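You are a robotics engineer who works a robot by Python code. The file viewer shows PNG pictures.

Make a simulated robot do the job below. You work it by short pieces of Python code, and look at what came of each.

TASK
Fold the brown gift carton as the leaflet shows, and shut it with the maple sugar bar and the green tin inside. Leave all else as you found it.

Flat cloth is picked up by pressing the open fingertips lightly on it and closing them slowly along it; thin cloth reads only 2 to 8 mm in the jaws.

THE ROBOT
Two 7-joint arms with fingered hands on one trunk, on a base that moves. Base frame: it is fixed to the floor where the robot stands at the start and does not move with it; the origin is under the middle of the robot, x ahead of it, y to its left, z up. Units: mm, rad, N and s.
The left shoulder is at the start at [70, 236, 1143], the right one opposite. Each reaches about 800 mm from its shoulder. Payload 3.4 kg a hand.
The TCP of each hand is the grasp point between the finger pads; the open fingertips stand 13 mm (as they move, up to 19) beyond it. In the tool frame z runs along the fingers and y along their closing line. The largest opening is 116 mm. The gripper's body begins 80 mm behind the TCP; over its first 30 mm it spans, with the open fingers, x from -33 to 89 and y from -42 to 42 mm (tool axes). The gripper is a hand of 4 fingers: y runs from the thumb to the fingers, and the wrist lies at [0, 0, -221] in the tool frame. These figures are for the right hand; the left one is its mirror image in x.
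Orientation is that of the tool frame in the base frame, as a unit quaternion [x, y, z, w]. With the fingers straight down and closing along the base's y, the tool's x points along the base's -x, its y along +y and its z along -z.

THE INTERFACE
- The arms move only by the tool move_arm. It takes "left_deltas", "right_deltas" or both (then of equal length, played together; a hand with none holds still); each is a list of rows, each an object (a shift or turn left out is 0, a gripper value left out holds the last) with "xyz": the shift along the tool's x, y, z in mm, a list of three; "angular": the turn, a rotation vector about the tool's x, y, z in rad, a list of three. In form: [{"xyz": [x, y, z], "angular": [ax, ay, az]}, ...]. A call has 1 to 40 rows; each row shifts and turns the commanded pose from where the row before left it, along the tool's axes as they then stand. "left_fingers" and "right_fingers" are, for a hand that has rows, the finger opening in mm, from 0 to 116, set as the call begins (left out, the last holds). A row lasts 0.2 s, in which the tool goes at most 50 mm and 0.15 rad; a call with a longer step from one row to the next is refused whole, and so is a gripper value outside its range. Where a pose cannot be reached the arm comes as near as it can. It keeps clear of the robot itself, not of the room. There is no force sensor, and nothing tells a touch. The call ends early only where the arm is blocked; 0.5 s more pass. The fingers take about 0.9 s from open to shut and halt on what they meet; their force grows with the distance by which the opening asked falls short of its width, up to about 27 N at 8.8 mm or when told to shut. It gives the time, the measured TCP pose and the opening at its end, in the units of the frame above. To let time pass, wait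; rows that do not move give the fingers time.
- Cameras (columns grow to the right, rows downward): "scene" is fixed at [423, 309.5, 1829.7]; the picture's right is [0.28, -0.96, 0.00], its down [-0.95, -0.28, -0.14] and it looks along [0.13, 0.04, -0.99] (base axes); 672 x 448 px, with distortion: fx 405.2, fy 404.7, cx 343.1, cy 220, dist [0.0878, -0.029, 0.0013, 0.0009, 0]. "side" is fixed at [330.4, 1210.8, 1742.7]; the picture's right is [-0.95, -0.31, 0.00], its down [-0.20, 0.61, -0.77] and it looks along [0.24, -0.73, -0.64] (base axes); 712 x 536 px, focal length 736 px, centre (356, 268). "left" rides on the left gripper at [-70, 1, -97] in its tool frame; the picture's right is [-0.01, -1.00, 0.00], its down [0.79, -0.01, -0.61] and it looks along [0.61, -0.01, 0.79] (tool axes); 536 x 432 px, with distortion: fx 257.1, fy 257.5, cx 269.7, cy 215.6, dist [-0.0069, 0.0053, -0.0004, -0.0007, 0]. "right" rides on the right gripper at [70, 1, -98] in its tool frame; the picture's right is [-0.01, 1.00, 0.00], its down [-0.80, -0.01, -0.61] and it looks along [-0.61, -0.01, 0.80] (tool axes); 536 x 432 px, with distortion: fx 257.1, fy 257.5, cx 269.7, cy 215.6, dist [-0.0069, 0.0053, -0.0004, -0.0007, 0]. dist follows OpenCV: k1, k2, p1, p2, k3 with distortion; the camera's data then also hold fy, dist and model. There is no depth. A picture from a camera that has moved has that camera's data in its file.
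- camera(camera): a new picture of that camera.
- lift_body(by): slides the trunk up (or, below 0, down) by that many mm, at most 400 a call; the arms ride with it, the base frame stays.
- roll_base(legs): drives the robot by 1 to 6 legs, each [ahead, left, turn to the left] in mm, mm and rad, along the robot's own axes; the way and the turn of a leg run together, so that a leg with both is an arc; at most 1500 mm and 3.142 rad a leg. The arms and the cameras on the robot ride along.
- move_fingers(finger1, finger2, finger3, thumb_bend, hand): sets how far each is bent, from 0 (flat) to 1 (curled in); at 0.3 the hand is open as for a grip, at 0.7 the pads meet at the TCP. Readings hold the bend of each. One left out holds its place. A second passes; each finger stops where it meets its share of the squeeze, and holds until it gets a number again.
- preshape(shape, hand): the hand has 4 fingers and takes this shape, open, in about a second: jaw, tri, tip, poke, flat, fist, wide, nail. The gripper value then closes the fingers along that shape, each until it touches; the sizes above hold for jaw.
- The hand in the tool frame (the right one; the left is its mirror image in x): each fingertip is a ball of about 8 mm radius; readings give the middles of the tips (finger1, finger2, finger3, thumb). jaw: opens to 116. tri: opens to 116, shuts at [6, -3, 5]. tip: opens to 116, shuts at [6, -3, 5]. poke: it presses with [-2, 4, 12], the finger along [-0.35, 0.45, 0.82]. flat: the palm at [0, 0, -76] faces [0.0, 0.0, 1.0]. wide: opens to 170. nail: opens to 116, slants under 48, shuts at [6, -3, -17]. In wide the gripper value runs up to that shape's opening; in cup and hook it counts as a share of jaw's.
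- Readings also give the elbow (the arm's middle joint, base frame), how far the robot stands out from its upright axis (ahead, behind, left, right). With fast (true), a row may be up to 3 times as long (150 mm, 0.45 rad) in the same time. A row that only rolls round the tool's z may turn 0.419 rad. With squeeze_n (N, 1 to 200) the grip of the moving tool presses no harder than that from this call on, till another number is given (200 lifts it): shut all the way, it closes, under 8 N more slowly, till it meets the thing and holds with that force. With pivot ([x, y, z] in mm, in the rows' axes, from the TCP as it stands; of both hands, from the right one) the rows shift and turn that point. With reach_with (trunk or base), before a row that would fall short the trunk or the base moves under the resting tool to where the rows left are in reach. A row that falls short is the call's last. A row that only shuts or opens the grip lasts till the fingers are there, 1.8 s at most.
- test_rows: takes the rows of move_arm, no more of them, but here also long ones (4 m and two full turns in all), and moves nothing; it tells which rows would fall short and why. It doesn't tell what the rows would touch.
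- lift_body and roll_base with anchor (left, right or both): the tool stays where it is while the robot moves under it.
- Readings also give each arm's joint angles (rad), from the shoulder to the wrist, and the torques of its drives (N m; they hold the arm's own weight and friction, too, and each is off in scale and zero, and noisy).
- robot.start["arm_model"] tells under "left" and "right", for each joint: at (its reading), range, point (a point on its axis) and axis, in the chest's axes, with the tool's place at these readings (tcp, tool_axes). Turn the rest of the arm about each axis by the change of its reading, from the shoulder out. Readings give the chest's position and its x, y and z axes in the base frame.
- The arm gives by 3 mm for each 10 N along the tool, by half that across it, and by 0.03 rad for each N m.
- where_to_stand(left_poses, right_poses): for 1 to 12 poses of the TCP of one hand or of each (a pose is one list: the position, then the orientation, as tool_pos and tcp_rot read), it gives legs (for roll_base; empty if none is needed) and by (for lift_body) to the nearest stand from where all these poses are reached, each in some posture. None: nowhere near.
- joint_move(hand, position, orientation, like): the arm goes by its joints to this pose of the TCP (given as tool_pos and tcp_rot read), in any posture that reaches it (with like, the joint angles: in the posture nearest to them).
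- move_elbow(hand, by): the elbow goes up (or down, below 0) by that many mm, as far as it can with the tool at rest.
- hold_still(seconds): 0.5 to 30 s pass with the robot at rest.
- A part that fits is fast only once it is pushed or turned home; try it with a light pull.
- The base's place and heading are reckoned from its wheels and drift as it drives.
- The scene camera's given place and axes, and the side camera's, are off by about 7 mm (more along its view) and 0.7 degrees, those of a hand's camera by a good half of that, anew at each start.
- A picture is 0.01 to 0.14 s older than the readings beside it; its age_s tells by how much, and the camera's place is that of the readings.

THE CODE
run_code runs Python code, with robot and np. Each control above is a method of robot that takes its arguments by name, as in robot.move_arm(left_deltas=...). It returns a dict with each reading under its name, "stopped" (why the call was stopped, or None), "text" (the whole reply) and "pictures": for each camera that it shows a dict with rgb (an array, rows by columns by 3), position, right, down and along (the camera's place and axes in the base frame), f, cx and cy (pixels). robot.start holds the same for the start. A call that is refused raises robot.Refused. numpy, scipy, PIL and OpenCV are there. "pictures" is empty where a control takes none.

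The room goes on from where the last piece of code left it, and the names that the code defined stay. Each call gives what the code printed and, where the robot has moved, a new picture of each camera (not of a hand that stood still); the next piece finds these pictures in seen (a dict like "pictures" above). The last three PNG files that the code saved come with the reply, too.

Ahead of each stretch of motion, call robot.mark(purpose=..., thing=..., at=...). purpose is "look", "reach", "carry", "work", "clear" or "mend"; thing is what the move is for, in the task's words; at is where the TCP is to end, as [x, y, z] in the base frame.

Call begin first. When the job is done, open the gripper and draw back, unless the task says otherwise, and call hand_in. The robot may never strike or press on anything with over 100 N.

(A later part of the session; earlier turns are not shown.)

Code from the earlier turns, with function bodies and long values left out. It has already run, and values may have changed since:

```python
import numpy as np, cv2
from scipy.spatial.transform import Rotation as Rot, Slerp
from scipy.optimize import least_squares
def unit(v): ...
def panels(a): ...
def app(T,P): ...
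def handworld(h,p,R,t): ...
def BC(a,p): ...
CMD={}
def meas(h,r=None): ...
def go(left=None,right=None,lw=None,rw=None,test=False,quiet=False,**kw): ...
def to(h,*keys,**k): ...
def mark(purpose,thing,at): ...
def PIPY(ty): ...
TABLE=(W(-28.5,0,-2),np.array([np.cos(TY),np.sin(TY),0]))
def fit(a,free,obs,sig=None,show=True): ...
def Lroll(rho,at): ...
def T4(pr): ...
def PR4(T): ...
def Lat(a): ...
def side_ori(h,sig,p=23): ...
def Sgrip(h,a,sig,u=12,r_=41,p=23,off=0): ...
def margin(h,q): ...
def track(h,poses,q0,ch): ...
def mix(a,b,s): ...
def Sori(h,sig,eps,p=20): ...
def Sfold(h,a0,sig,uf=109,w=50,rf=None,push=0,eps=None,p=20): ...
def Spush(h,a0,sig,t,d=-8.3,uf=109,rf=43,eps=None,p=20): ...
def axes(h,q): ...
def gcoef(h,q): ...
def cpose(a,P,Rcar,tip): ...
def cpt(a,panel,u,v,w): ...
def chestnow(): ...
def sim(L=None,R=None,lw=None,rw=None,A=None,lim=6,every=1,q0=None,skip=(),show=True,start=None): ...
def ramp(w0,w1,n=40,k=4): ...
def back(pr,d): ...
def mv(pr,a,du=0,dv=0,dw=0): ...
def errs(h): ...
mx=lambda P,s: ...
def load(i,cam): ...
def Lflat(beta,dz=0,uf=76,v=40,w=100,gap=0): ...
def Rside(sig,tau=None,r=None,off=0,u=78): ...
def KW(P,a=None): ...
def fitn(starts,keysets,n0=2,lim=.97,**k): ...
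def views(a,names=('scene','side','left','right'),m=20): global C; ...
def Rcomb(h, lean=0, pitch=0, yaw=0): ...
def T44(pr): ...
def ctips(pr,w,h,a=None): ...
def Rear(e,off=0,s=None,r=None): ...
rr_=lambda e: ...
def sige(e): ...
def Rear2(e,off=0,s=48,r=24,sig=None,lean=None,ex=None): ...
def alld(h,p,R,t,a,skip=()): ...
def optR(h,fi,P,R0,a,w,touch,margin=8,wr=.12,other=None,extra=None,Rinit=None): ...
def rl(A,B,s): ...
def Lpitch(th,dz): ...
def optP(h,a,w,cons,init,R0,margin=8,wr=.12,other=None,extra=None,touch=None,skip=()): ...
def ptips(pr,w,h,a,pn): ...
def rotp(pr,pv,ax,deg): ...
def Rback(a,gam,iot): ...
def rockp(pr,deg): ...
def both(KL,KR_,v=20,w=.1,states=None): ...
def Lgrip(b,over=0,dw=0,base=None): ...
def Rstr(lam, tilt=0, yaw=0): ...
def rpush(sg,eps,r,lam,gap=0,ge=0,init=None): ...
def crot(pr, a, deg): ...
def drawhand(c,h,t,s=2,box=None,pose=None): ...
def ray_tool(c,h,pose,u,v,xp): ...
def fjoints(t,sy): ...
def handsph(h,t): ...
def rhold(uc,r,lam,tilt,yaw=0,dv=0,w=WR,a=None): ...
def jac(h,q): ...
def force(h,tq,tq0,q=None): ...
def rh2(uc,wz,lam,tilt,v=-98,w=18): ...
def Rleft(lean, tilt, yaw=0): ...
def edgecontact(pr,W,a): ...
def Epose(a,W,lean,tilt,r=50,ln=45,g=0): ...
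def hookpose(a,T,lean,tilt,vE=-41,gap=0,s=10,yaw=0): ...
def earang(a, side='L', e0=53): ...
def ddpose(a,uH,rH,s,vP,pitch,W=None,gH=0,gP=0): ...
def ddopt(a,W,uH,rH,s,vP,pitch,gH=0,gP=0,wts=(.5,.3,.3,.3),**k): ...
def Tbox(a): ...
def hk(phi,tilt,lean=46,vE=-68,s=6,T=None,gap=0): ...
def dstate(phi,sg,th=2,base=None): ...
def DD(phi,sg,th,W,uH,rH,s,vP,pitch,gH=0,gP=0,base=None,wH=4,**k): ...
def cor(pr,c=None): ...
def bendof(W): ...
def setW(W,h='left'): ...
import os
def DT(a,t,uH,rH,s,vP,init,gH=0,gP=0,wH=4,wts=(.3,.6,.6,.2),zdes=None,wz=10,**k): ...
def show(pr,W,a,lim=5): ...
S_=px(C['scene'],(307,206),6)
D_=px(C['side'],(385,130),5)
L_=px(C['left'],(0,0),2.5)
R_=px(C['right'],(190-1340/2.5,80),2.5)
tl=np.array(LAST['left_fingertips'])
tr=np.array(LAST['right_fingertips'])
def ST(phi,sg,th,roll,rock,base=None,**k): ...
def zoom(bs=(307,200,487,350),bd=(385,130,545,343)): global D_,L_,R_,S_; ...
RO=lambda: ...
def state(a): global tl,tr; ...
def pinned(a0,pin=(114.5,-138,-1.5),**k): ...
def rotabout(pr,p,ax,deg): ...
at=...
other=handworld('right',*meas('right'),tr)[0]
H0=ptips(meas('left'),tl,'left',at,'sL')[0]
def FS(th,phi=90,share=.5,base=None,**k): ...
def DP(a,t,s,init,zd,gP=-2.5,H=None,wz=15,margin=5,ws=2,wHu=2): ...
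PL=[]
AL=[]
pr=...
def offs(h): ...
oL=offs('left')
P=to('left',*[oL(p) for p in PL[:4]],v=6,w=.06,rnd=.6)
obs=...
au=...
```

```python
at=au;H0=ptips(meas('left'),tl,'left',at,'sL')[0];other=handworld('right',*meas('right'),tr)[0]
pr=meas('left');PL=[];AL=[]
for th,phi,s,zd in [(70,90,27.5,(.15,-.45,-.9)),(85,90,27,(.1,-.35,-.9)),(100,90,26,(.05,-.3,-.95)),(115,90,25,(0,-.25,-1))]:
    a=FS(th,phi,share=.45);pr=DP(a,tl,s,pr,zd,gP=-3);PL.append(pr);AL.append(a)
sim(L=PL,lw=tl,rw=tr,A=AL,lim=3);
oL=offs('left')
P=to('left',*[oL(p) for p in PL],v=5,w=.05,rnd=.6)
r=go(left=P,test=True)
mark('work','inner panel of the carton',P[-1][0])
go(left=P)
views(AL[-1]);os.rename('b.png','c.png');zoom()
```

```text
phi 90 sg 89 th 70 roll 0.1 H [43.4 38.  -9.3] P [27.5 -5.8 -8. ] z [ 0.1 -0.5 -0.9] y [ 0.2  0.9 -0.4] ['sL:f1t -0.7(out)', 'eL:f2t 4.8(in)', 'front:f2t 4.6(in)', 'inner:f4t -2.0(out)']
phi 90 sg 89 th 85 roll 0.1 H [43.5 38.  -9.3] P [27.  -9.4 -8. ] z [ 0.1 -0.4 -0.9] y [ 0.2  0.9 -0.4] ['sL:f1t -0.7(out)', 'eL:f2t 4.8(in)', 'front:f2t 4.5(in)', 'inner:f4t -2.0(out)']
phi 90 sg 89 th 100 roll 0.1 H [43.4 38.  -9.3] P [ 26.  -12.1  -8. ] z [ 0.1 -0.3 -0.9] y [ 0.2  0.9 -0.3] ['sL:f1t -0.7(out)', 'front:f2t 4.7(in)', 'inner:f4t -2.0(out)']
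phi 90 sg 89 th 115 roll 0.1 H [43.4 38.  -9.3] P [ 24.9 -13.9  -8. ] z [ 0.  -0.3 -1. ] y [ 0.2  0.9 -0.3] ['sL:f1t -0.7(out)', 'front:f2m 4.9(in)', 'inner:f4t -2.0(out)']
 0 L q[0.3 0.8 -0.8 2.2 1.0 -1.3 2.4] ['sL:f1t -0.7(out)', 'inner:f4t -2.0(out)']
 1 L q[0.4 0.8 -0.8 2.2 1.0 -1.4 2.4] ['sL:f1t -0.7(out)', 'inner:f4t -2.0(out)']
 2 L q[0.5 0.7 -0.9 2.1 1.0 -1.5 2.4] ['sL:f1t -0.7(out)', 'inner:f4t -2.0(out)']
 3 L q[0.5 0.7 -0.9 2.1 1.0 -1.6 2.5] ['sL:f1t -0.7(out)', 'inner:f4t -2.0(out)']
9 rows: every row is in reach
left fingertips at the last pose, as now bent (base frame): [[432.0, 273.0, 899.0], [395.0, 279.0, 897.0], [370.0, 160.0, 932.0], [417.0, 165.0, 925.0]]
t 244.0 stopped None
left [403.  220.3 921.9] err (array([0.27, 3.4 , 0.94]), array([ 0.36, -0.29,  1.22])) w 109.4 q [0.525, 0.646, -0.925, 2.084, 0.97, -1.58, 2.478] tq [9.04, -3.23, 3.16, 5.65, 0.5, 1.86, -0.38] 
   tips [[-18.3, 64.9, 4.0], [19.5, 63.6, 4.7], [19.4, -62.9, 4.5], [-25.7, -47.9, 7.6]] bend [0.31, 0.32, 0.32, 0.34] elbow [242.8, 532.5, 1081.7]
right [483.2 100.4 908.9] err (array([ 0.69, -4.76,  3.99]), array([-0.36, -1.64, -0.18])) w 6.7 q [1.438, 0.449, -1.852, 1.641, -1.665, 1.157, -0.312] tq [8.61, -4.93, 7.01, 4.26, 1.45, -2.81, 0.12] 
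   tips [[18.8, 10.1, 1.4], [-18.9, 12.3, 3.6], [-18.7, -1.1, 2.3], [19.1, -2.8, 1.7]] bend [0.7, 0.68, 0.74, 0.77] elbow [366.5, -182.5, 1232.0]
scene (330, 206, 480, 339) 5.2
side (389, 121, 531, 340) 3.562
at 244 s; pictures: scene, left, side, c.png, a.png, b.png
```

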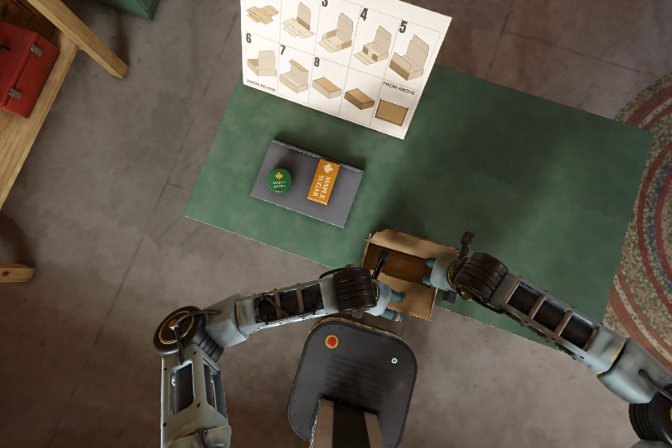

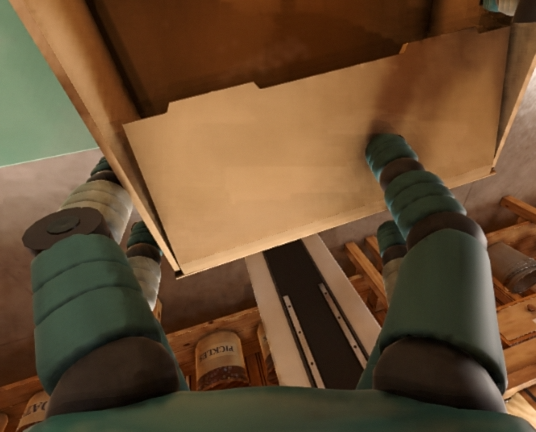

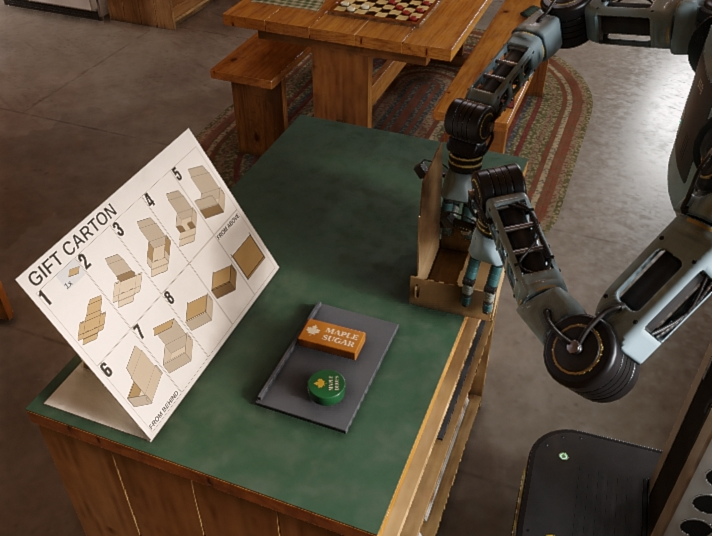

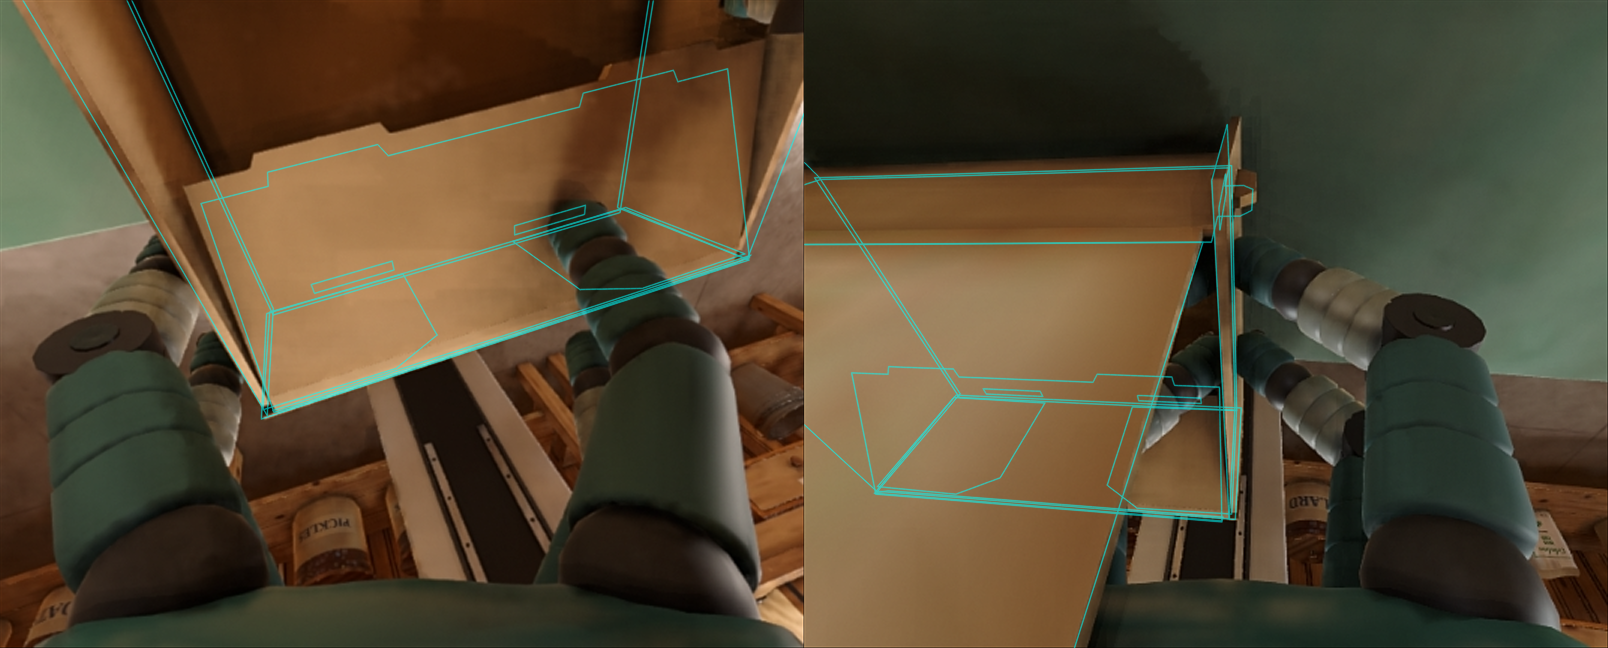

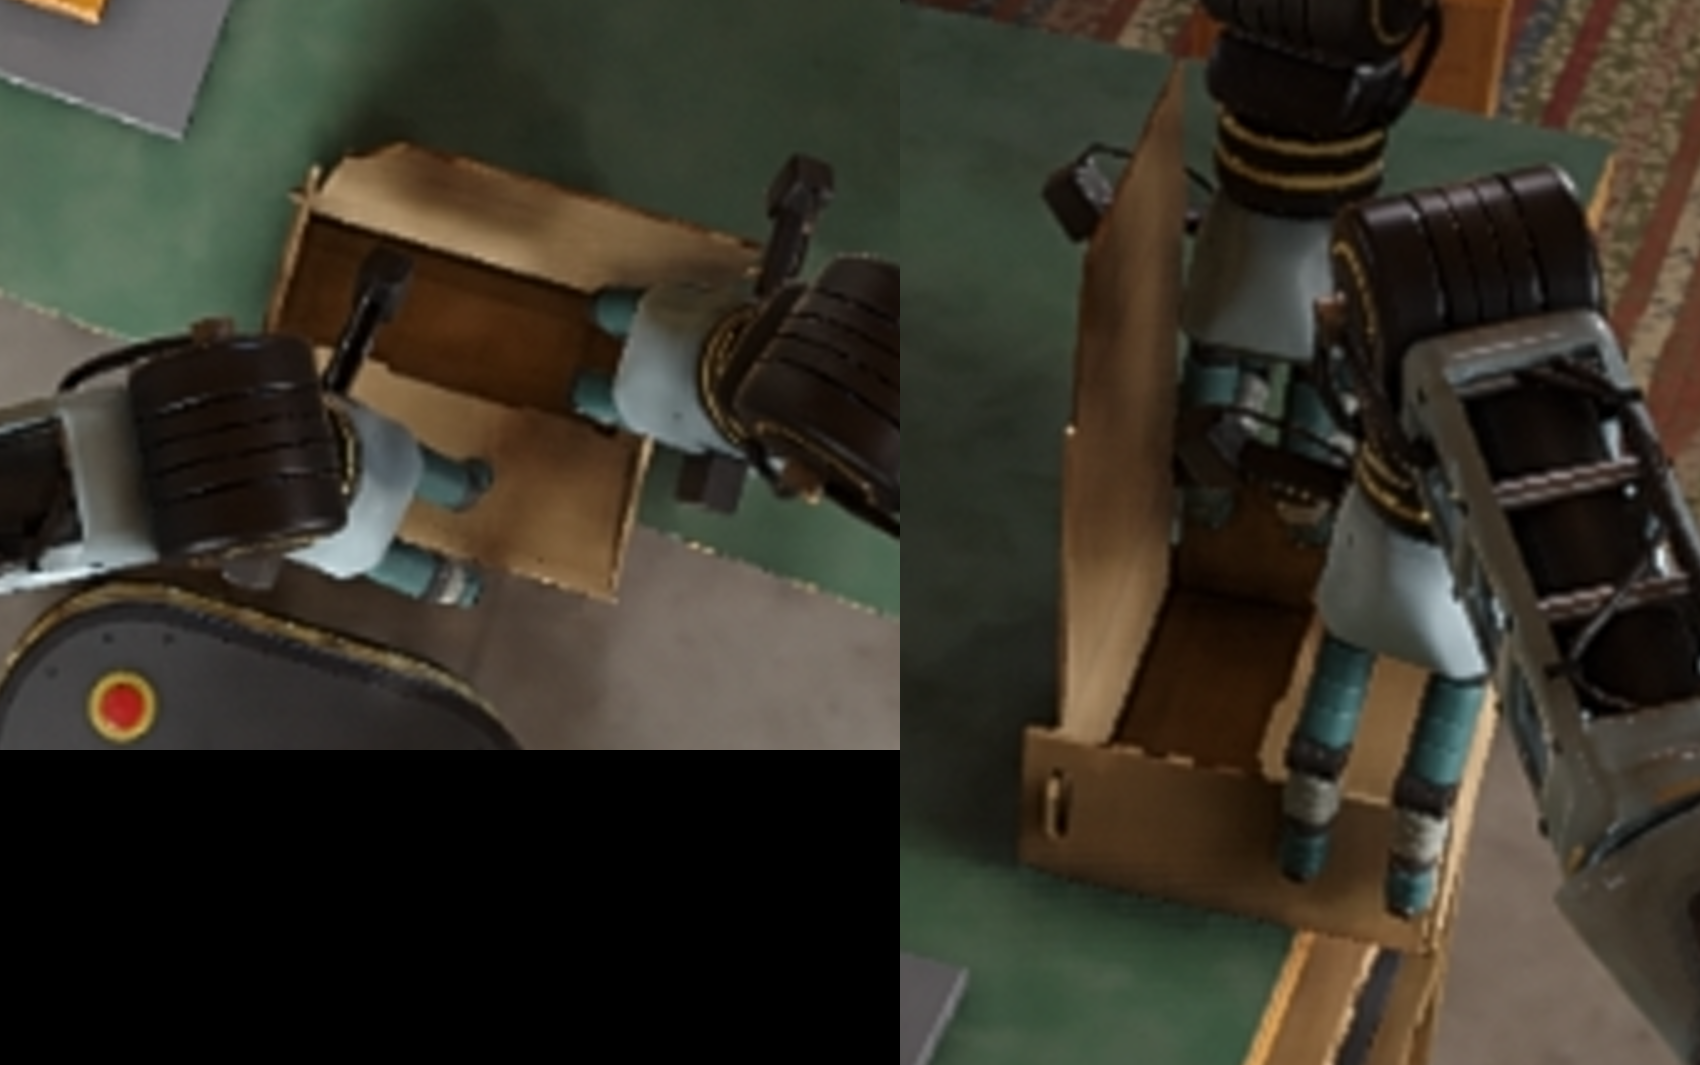

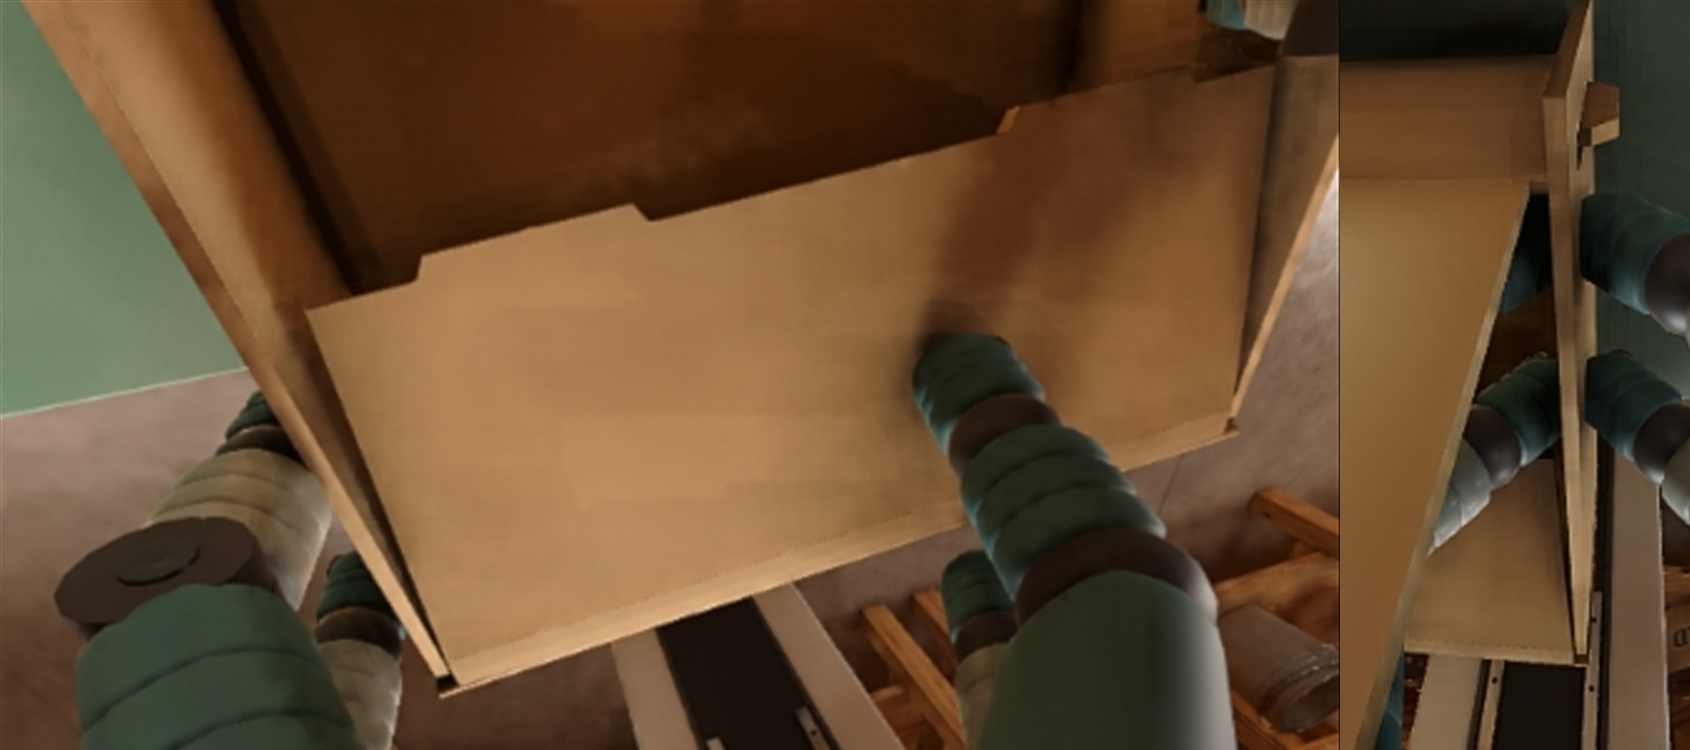

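```python
obs=[S_('sLb',317,168),S_('BL',311,214),S_('tuckL',402,144),S_(('front',-65,-88.5,-2),616,600),
D_('sLb',1026,730),D_('BR',1175,586),D_('lidL',1068,431),D_('tuckL',1086,264),D_('tuckR',1180,60),D_(('sL',145,90,-3),1021,860),
L_(('sL',.8,149.5,0),449,674),L_(('front',-65,88.5,-3),440,696),L_(('inner',-133,82,-3),305,311),L_(('inner',-136.5,32,-3),634,204),L_(('inner',-136.5,63,-3),423,255),L_(('inner',-133,-82,-3),1271,65),L_(('front',-65,-88.5,-3),1238,432),L_(('inner',-72,-82,-3),1229,412),
R_(('sR',145,-150,0),1544,96),R_(('sR',.8,-149.5,0),1575,655),R_(('lid',194,-83,-3),1528,181)]
av={**AL[-1],'rock':0,'ridge':50,'inner':55}
av=fit(av,['x','y','z','yaw','roll','rock','sL','sR','front','ridge','inner','back','lid'],obs,sig={'z':1,'ridge':20,'inner':20,'back':1,'lid':3,'sL':1,'sR':1})
state(av)
print(BC(av,app(T44(meas('left')),tl)).round(1))
print('table edge u at v=-86,0,86',[round(float(-((KW((0,v,0),av)-TABLE[0])@TABLE[1])),1) for v in (-86,0,86)])
```

```text
{'x': '386.2+-0.8', 'y': '182.5+-0.8', 'z': '860.7+-0.7', 'yaw': '-0.1+-0.1', 'roll': '-0.1+-0.2', 'rock': '-1.0+-0.4', 'sL': '89.6+-0.3', 'sR': '89.1+-0.2', 'front': '89.6+-0.5', 'ridge': '90.4+-6.0', 'inner': '13.3+-6.0', 'back': '89.8+-0.3', 'lid': '-2.7+-0.5'} cam shifts [-0.1  0.1 -0.1 -0.1 -0.3  0.4  0.7  0.6 -1.   0.6  0.1 -0.3]
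[('sLb', [0.5, -0.3]), ('BL', [-1.5, -1.0]), ('tuckL', [0.3, 0.1]), (('front', -65, -88.5, -2), [0.3, 1.1]), ('sLb', [0.3, -0.1]), ('BR', [-1.4, -0.2]), ('lidL', [-0.3, 1.2]), ('tuckL', [0.1, 0.2]), ('tuckR', [0.0, -0.1]), (('sL', 145, 90, -3), [-0.1, 0.6]), (('sL', 0.8, 149.5, 0), [-0.1, 0.4]), (('front', -65, 88.5, -3), [1.5, 0.0]), (('inner', -133, 82, -3), [-0.3, 0.3]), (('inner', -136.5, 32, -3), [-1.3, -0.7]), (('inner', -136.5, 63, -3), [1.2, -0.7]), (('inner', -133, -82, -3), [0.1, 0.3]), (('front', -65, -88.5, -3), [-2.2, 2.5]), (('inner', -72, -82, -3), [0.5, -0.4]), (('sR', 145, -150, 0), [-0.2, 0.1]), (('sR', 0.8, -149.5, 0), [0.4, 0.0]), (('lid', 194, -83, -3), [0.0, -0.0])]
L on sL [[45.4, 126.5, -9.7], [8.0, 124.2, -14.8]] L on inner [[-51.2, -19.8, -4.9], [-98.1, -14.2, -11.3]]
R on sR [[114.6, -132.2, -7.0], [76.8, -130.0, -7.5], [77.6, -132.4, 5.7], [115.4, -133.0, 5.8]]
['sL:f1t -0.3(out)', 'eL:f2t 6.7(in)', 'front:f3t 6.0(out)', 'ridge:f3t 6.0(out)', 'inner:f4t 1.3(out)'] ['back:f4m 5.0(in)', 'lid:body 3.1(in)', 'tuck:wrist 3.2(in)', 'inner:f3d 4.7(out)', 'sR:f1t -3.0(out)']
corner heights [('BR', 857.7), ('BRs', 863.4), ('BL', 857.4), ('FR', 860.0), ('FL', 859.7)]
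[[ 45.4  95.   39.4]
 [  8.  100.1  37.1]
 [-14.8 -19.8  70.5]
 [ 32.3 -14.2  65.9]]
table edge u at v=-86,0,86 [32.7, 37.8, 42.9]
at 244 s; pictures: none, as the robot has not moved
```

```python
def FS2(th,rg=90,base=None,**k): return {**(base or av),'front':90,'ridge':rg,'inner':th-rg,'eL':90,'eR':90,'rock':0,**k}
other=handworld('right',*meas('right'),tr)[0]
def DQ(a,t,s,init,zd,rH=35,uH=45,dH=-.3,wP=-10.5,wz=20,mg=3):
    B=Tbox(a);Rb=B[:3,:3];T=panels(a);Ti=np.linalg.inv(B@T['inner']);Ts=np.linalg.inv(B@T['sL'])
    pose=lambda x:(init[0]+x[:3]*10,Rot.from_rotvec(x[3:]*.1).as_matrix()@init[1])
    def f(x):
        pr=pose(x);D,S,N=alld('left',*pr,t,a);P=app(Ti,pr[0]+pr[1]@t[3]);H=app(Ts,pr[0]+pr[1]@t[0])
        out=[[2*(P[0]+72+s),5*(P[2]-wP),.3*(H[0]-uH),.3*(H[1]-86-rH),3*(D['sL'][:21].min()-dH)],wz*(Rb.T@pr[1][:,2]-unit(zd))]
        for k,d in D.items():
            m=np.full(len(d),float(mg))
            if k=='sL': m[:21]=-10
            if k in('inner','ridge'): m[63:70]=-5;m[42:63]=0
            if k=='front': m[42:63]=1
            out.append(np.maximum(0,m-d)*.6)
        d=(np.linalg.norm(S[:,None,:3]-other[None,:,:3],axis=2)-other[:,3][None]).min(1)-S[:,3];out.append(np.maximum(0,20-d)*.3)
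        return np.concatenate(out)
    pr=pose(least_squares(f,np.zeros(6),max_nfev=60).x);show(pr,t,a);return pr
pr=meas('left');PL=[];AL=[]
for th,s,rH,zd in [(120,25,38,(0,-.2,-1)),(138,25,36,(-.03,-.1,-1)),(152,30,34,(-.08,-.03,-1)),(163,39,30,(-.12,.03,-1)),(172,40,30,(-.12,.05,-1)),(180,40,30,(-.12,.05,-1))]:
    a=FS2(th);pr=DQ(a,tl,s,pr,zd,rH);PL.append(pr);AL.append(a)
sim(L=PL,lw=tl,rw=tr,A=AL,lim=3);
print([BC(av,app(T44(p),tl[3])).round(0).tolist() for p in [meas('left')]+PL])
r=go(left=to('left',*PL,v=8,w=.08),test=True)
```

```text
phi 90 sg 90 th 120 roll -0.1 H [ 45.   38.6 -11.8] P [ 25.  -13.4 -10.5] z [-0.  -0.2 -1. ] y [ 0.2  1.  -0.2] ['sL:f1m 0.7(out)', 'front:f3t 4.7(out)', 'ridge:f3t 4.7(out)', 'inner:f4t 0.5(out)']
phi 90 sg 90 th 138 roll -0.1 H [ 45.   37.8 -13.8] P [ 25.  -12.1 -10.5] z [-0.  -0.1 -1. ] y [ 0.2  1.  -0.1] ['sL:f1m 0.7(out)', 'inner:f4t 0.5(out)']
phi 90 sg 90 th 152 roll -0.1 H [ 45.1  35.5 -16.4] P [ 30.   -9.9 -10.5] z [-0.1 -0.1 -1. ] y [ 0.2  1.  -0.1] ['sL:f1m 0.7(out)', 'inner:f4t 0.5(out)']
phi 90 sg 90 th 163 roll -0.1 H [ 45.1  30.8 -20.6] P [ 39.   -5.5 -10.5] z [-0.1  0.  -1. ] y [ 0.2  1.  -0. ] ['sL:f1m 0.7(out)', 'front:f3m 4.3(out)', 'ridge:f3m 4.3(out)', 'inner:f4t 0.5(out)']
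phi 90 sg 90 th 172 roll -0.1 H [ 45.   30.2 -22.2] P [ 40.   -2.8 -10.5] z [-0.1  0.  -1. ] y [0.3 1.  0. ] ['sL:f1m 0.7(out)', 'inner:f4t 0.5(out)']
phi 90 sg 90 th 180 roll -0.1 H [ 44.5  29.1 -23.4] P [ 40.   -0.2 -10.6] z [-0.2  0.1 -1. ] y [0.3 0.9 0. ] ['sL:f1m 0.7(out)', 'inner:f4t 0.6(out)']
 0 L q[0.5 0.6 -1.0 2.1 0.9 -1.6 2.5] ['sL:f1m 0.7(out)', 'inner:f4t 0.5(out)']
 1 L q[0.6 0.6 -1.0 2.0 0.9 -1.7 2.5] ['sL:f1m 0.7(out)', 'inner:f4t 0.5(out)']
 2 L q[0.6 0.5 -1.0 2.0 0.9 -1.8 2.5] ['sL:f1m 0.7(out)', 'inner:f4t 0.5(out)']
 3 L q[0.7 0.5 -1.2 1.9 1.0 -1.8 2.5] ['sL:f1m 0.7(out)', 'inner:f4t 0.5(out)']
 4 L q[0.8 0.5 -1.2 1.9 1.0 -1.8 2.5] ['sL:f1m 0.7(out)', 'inner:f4t 0.5(out)']
 5 L q[0.8 0.5 -1.3 1.8 1.1 -1.8 2.5] ['sL:f1m 0.7(out)', 'inner:f4t 0.6(out)'] HH(34.5, 'wrist', 'wrist')
[[32.0, -14.0, 66.0], [30.0, -13.0, 56.0], [28.0, -12.0, 48.0], [27.0, -10.0, 38.0], [25.0, -6.0, 26.0], [20.0, -3.0, 22.0], [14.0, -0.0, 20.0]]
7 rows: every row is in reach
left fingertips at the last pose, as now bent (base frame): [[430.0, 291.0, 887.0], [394.0, 301.0, 894.0], [353.0, 182.0, 893.0], [399.0, 182.0, 881.0]]
at 244 s; pictures: scene, side
```

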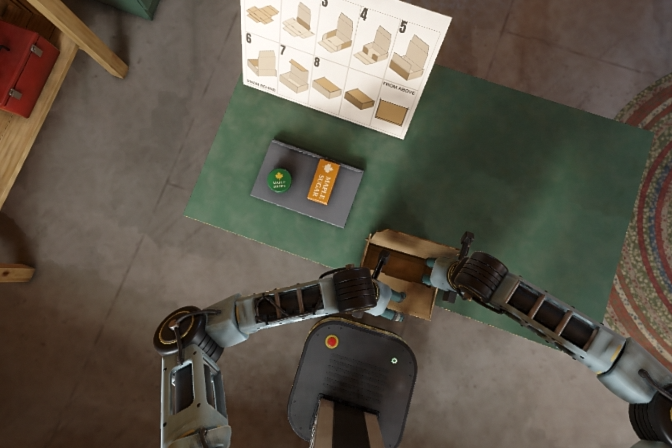

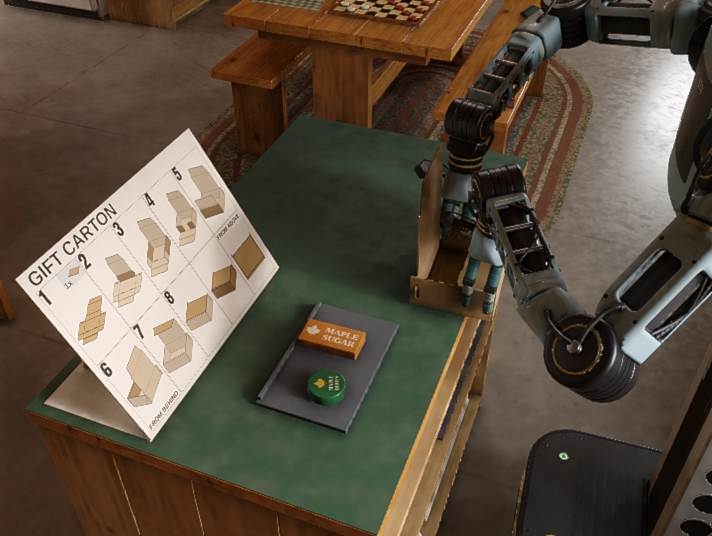

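```python
offy=[-2.5,-1,0,.5]
P=to('left',*[(p+[0,o,0],R) for (p,R),o in zip(PL[:4],offy)],v=5,w=.05,rnd=.6)
mark('work','inner panel of the carton',P[-1][0])
go(left=P)
views(AL[3]);os.rename('b.png','c.png');zoom()
```

```text
t 246.3 stopped None
left [400.  228.7 898.7] err (array([ 0.97, -1.31,  1.09]), array([-0.06, -0.39,  0.53])) w 110.4 q [0.646, 0.489, -1.065, 1.902, 0.911, -1.819, 2.489] tq [7.32, -1.49, 2.24, 4.79, 0.84, -0.16, -0.25] 
   tips [[-18.7, 62.5, 5.7], [19.5, 63.6, 4.7], [19.4, -62.9, 4.5], [-25.9, -45.0, 8.9]] bend [0.33, 0.32, 0.32, 0.33] elbow [275.8, 490.4, 1080.6]
right [482.8 100.8 908.9] err (array([ 0.29, -4.36,  3.99]), array([-0.12, -1.53, -0.19])) w 6.6 q [1.438, 0.449, -1.852, 1.644, -1.667, 1.157, -0.309] tq [9.08, -3.34, 5.87, 2.29, 0.9, -1.65, 0.1] 
   tips [[19.3, 8.9, 0.5], [-18.9, 12.3, 3.6], [-18.7, -1.1, 2.3], [19.0, -3.1, 0.7]] bend [0.7, 0.68, 0.74, 0.77] elbow [366.5, -182.5, 1232.0]
scene (331, 211, 479, 340) 5.27
side (389, 122, 532, 342) 3.545
at 246 s; pictures: scene, left, side, c.png, a.png, b.png
```

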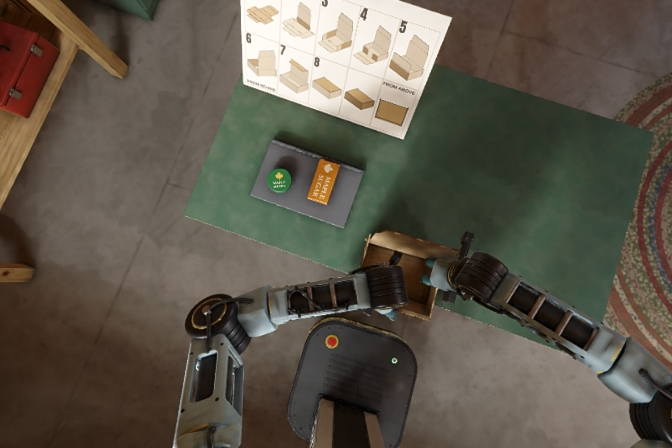

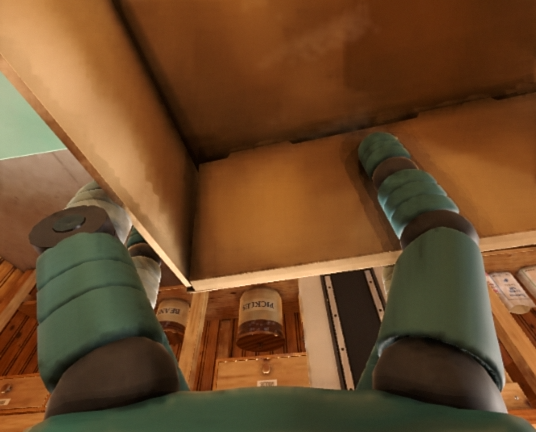

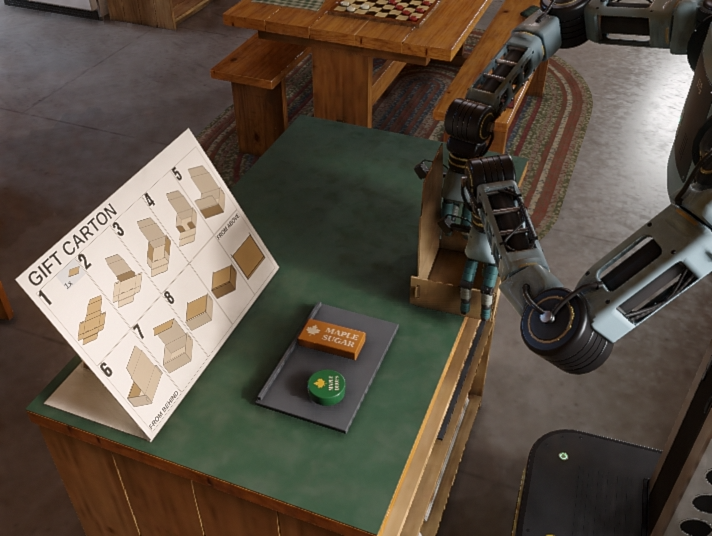

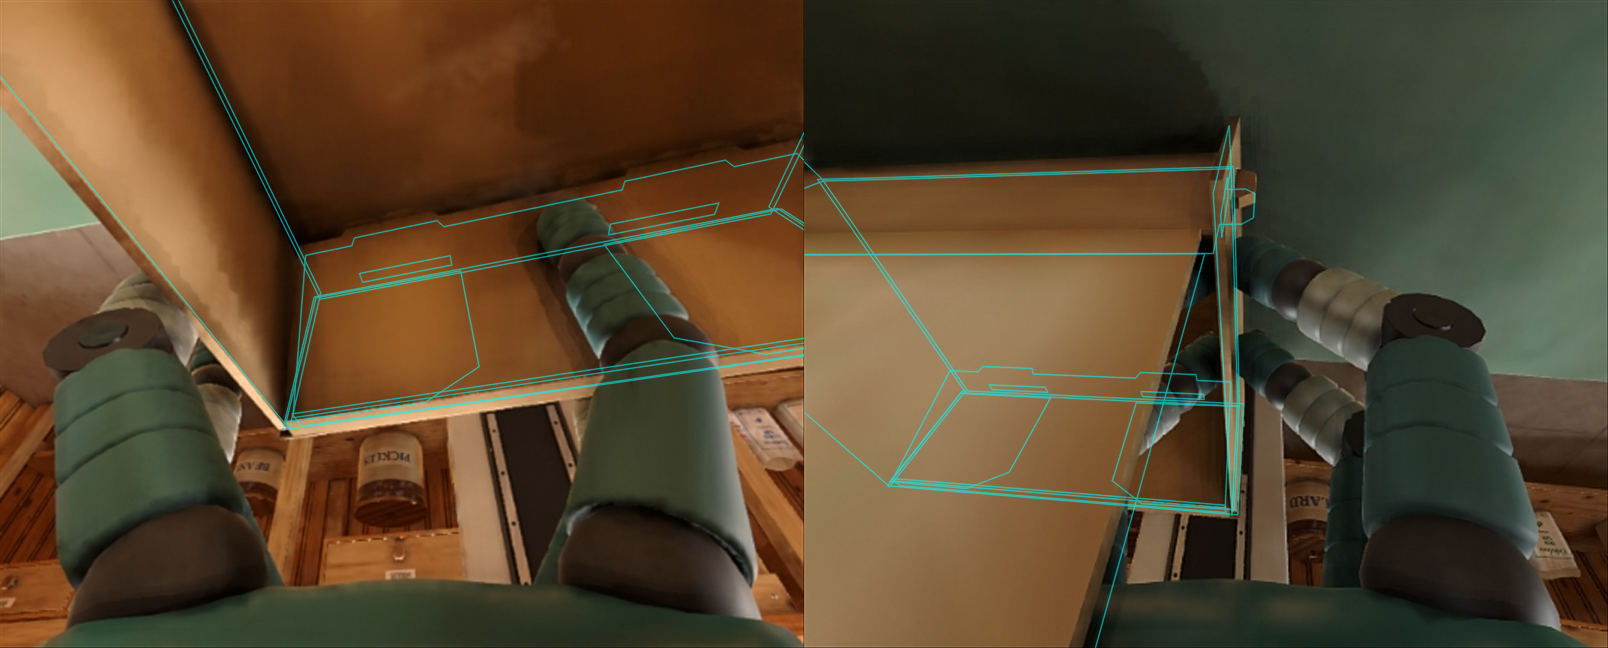

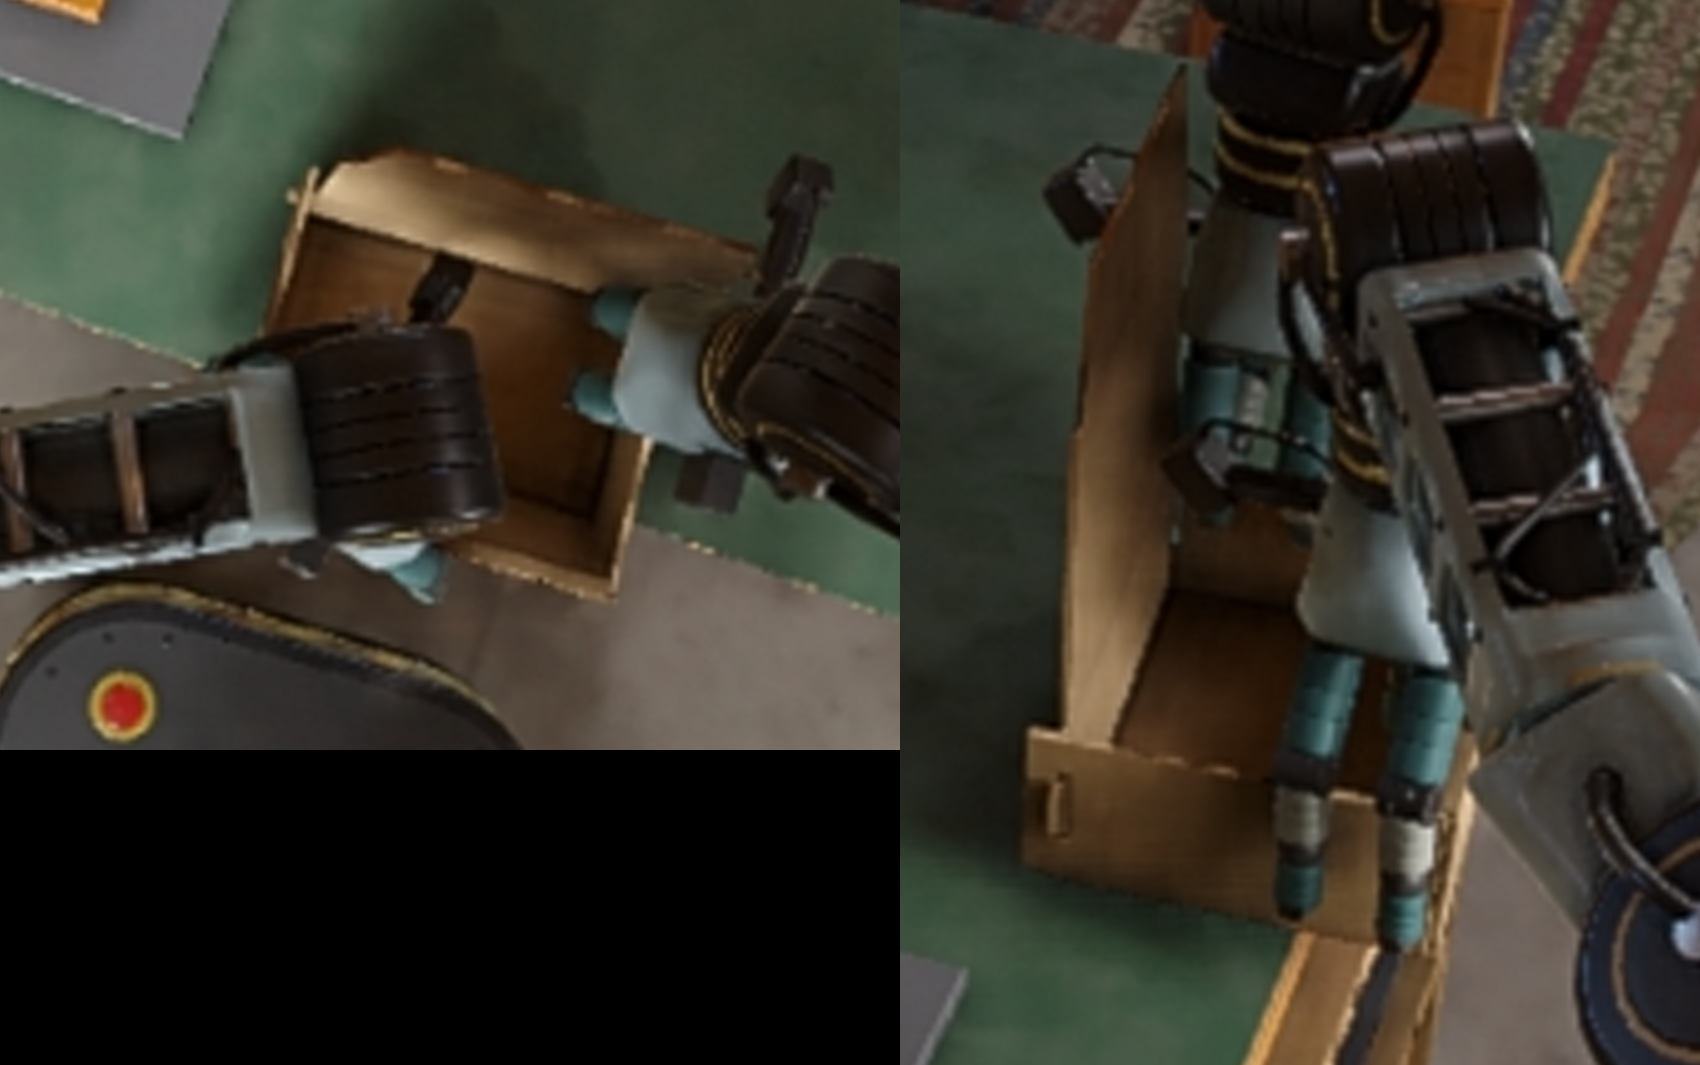

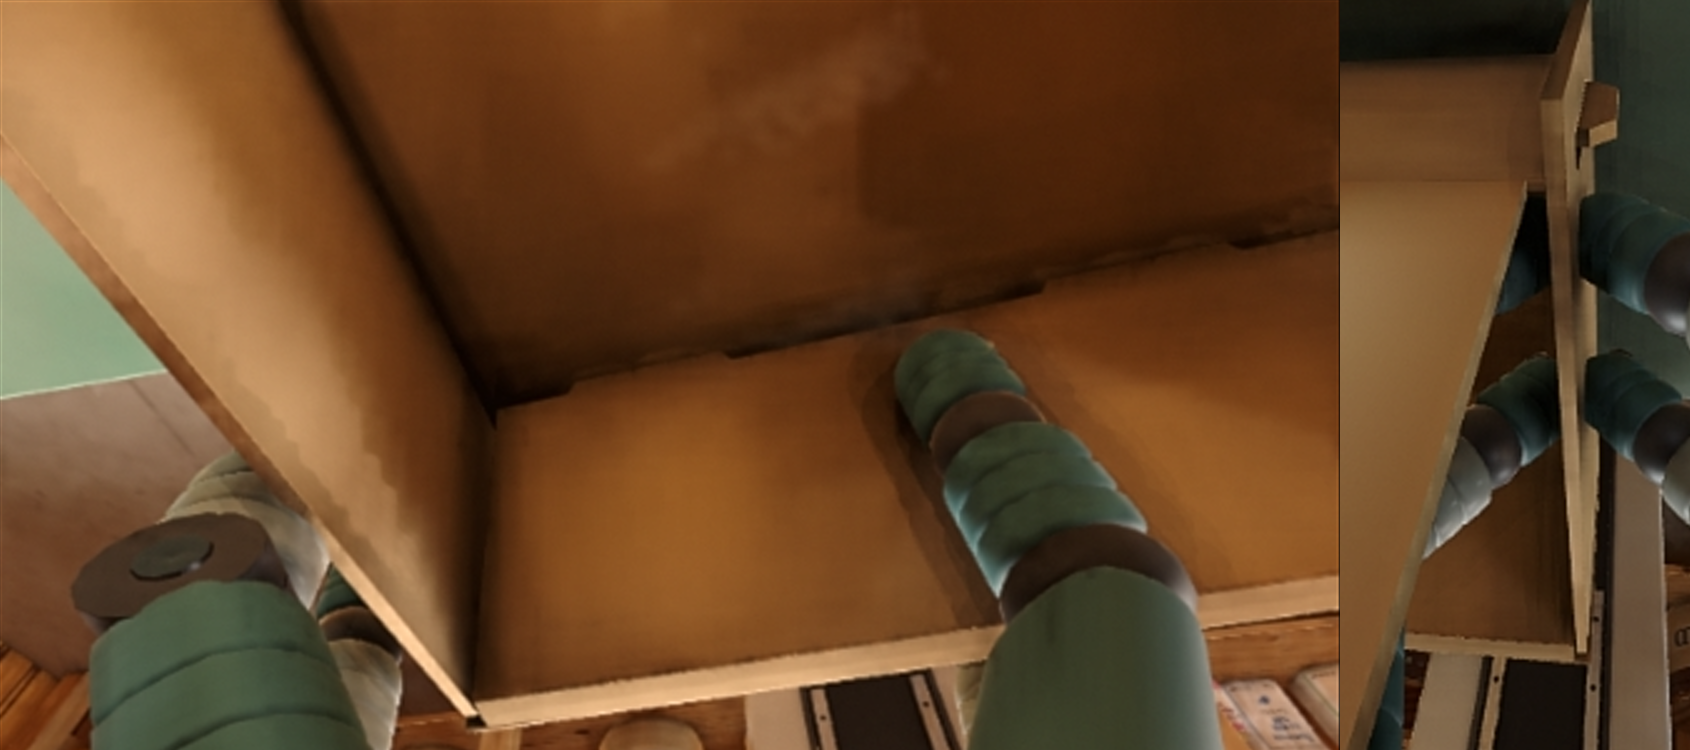

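```python
obs=[S_('sLb',316,169),S_('BL',310,215),S_('tuckL',397,149),S_(('front',-65,-88.5,-2),615,600),
D_('sLb',1028,731),D_('BR',1176,587),D_('lidL',1073,433),D_('tuckL',1091,266),D_('tuckR',1186,64),D_(('sL',145,90,-3),1022,860),
L_(('sL',.8,149.5,0),478,708),L_(('front',-65,88.5,-3),468,725),L_(('inner',-133,82,-3),496,410),L_(('inner',-133,30,-3),729,359),L_(('inner',-133,64,-3),568,394),L_(('inner',-133,-30,-3),1043,294),L_(('inner',-133,-64,-3),1241,250),L_(('inner',-72,82,-3),474,700),
R_(('sR',145,-150,0),1541,98),R_(('sR',.8,-149.5,0),1577,652),R_(('lid',194,-83,-3),1525,183)]
aw={**AL[3],'ridge':85,'inner':75}
aw=fit(aw,['x','y','z','yaw','roll','rock','sL','sR','front','ridge','inner','back','lid'],obs,sig={'z':1,'ridge':20,'inner':20,'back':1,'lid':3,'sL':1,'sR':1})
state(aw)
print(BC(aw,app(T44(meas('left')),tl)).round(1))
print('tab tip',cpt(aw,'inner',-136.5,47,0).round(1),cpt(aw,'inner',-136.5,47,-3).round(1))
```

```text
{'x': '386.3+-0.8', 'y': '183.0+-0.8', 'z': '860.6+-0.7', 'yaw': '0.1+-0.1', 'roll': '-0.1+-0.2', 'rock': '-0.5+-0.4', 'sL': '90.5+-0.4', 'sR': '89.0+-0.2', 'front': '89.9+-0.8', 'ridge': '77.4+-3.9', 'inner': '82.5+-3.6', 'back': '89.8+-0.3', 'lid': '-2.8+-0.6'} cam shifts [-0.1  0.2 -0.1 -0.2 -0.3  0.3  0.5  0.7 -0.7  1.7 -0.2 -0.6]
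[('sLb', [0.7, -0.2]), ('BL', [-1.7, -1.3]), ('tuckL', [0.6, 0.1]), (('front', -65, -88.5, -2), [0.1, 0.9]), ('sLb', [0.4, -0.3]), ('BR', [-1.9, -0.1]), ('lidL', [-0.3, 1.3]), ('tuckL', [0.4, 0.4]), ('tuckR', [-0.2, -0.4]), (('sL', 145, 90, -3), [-0.3, 0.9]), (('sL', 0.8, 149.5, 0), [-0.2, 0.7]), (('front', -65, 88.5, -3), [0.4, -0.4]), (('inner', -133, 82, -3), [-3.2, 0.5]), (('inner', -133, 30, -3), [0.1, 0.3]), (('inner', -133, 64, -3), [0.2, 0.0]), (('inner', -133, -30, -3), [0.1, -0.5]), (('inner', -133, -64, -3), [0.1, 0.1]), (('inner', -72, 82, -3), [0.1, -0.6]), (('sR', 145, -150, 0), [0.1, 0.1]), (('sR', 0.8, -149.5, 0), [-0.3, 0.1]), (('lid', 194, -83, -3), [0.0, 0.0])]
L on sL [[45.1, 115.4, -17.5], [8.4, 120.4, -27.3]] L on inner [[-89.2, -11.2, 31.9], [-114.5, -4.1, -9.4]]
R on sR [[114.9, -133.3, -6.2], [76.5, -130.6, -7.7], [77.3, -133.1, 5.6], [115.1, -134.2, 5.8]]
['sL:f1m -2.5(out)', 'front:f3m 3.6(out)', 'ridge:f3m 3.6(out)', 'inner:f4t -0.6(out)'] ['back:f4m 5.2(in)', 'lid:body 2.3(in)', 'tuck:wrist 2.7(in)', 'sR:f1t -3.8(out)']
corner heights [('BR', 857.6), ('BRs', 863.5), ('BL', 857.4), ('FR', 858.7), ('FL', 858.4)]
[[ 45.1 102.2  28.6]
 [  8.4 112.   33.6]
 [-20.1 -11.2  36.1]
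 [ 27.3  -4.1  26.5]]
tab tip [26.1 47.   2.7] [28.9 47.   3.7]
at 246 s; pictures: none, as the robot has not moved
```

```python
av=aw
pr=meas('left');PL=[];AL=[]
for th,rg,s,rH,zd in [(170,75,41,29,(-.12,.04,-1)),(180,80,38.5,29,(-.13,.05,-1))]:
    a=FS2(th,rg);pr=DQ(a,tl,s,pr,zd,rH,dH=-2.5,wP=-9.4);PL.append(pr);AL.append(a)
sim(L=PL,lw=tl,rw=tr,A=AL,lim=3);
print([BC(av,app(T44(p),tl[3])).round(1).tolist() for p in [meas('left')]+PL])
oL=offs('left')
P=to('left',*[oL(p) for p in PL],v=3,w=.04)
r=go(left=P,test=True)
mark('work','inner panel of the carton',P[-1][0])
go(left=P)
views(AL[-1]);os.rename('b.png','c.png');zoom()
```

```text
phi 90 sg 91 th 170 roll -0.1 H [ 45.   29.2 -19.6] P [41.  -0.5 -9.4] z [-0.1  0.  -1. ] y [ 0.3  1.  -0. ] ['sL:f1m -1.5(out)', 'inner:f4t -0.6(out)']
phi 90 sg 91 th 180 roll -0.1 H [ 44.5  28.5 -20.7] P [38.5  2.3 -9.5] z [-0.2  0.1 -1. ] y [ 0.3  0.9 -0. ] ['sL:f1m -1.5(out)', 'inner:f4t -0.5(out)']
 0 L q[0.8 0.5 -1.2 1.9 1.0 -1.8 2.5] ['sL:f1m -1.5(out)', 'inner:f4t -0.6(out)']
 1 L q[0.8 0.5 -1.3 1.8 1.1 -1.8 2.4] ['sL:f1m -1.5(out)', 'inner:f4t -0.5(out)'] HH(34.4, 'wrist', 'wrist')
[[27.3, -4.1, 26.5], [20.0, -0.5, 24.0], [13.2, 2.3, 23.8]]
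6 rows: every row is in reach
left fingertips at the last pose, as now bent (base frame): [[429.0, 289.0, 887.0], [395.0, 303.0, 895.0], [350.0, 185.0, 898.0], [397.0, 187.0, 883.0]]
t 248.1 stopped None
left [397.4 234.5 898.4] err (array([ 4.99, -2.73,  0.65]), array([-0.24, -0.95,  1.38])) w 112.2 q [0.757, 0.492, -1.159, 1.833, 1.054, -1.829, 2.41] tq [5.27, 0.53, 0.08, 4.89, 2.23, -2.41, -0.62] 
   tips [[-19.0, 64.6, 4.2], [19.5, 63.6, 4.7], [19.4, -62.9, 4.5], [-26.9, -48.8, 9.1]] bend [0.3, 0.32, 0.32, 0.32] elbow [291.5, 492.9, 1097.0]
right [479.6 104.  908.6] err (array([-2.91, -1.16,  3.69]), array([ 0.14, -0.77,  0.54])) w 6.9 q [1.436, 0.447, -1.848, 1.648, -1.653, 1.159, -0.325] tq [11.91, 2.05, 4.86, -3.18, -1.04, -0.52, 0.23] 
   tips [[19.4, 8.5, 1.3], [-18.9, 12.3, 3.6], [-18.7, -1.1, 2.3], [17.9, -3.9, 2.4]] bend [0.71, 0.68, 0.74, 0.77] elbow [365.5, -183.4, 1231.5]
scene (331, 211, 478, 340) 5.306
side (389, 122, 532, 342) 3.545
at 248 s; pictures: scene, right, left, side, c.png, a.png, b.png
```

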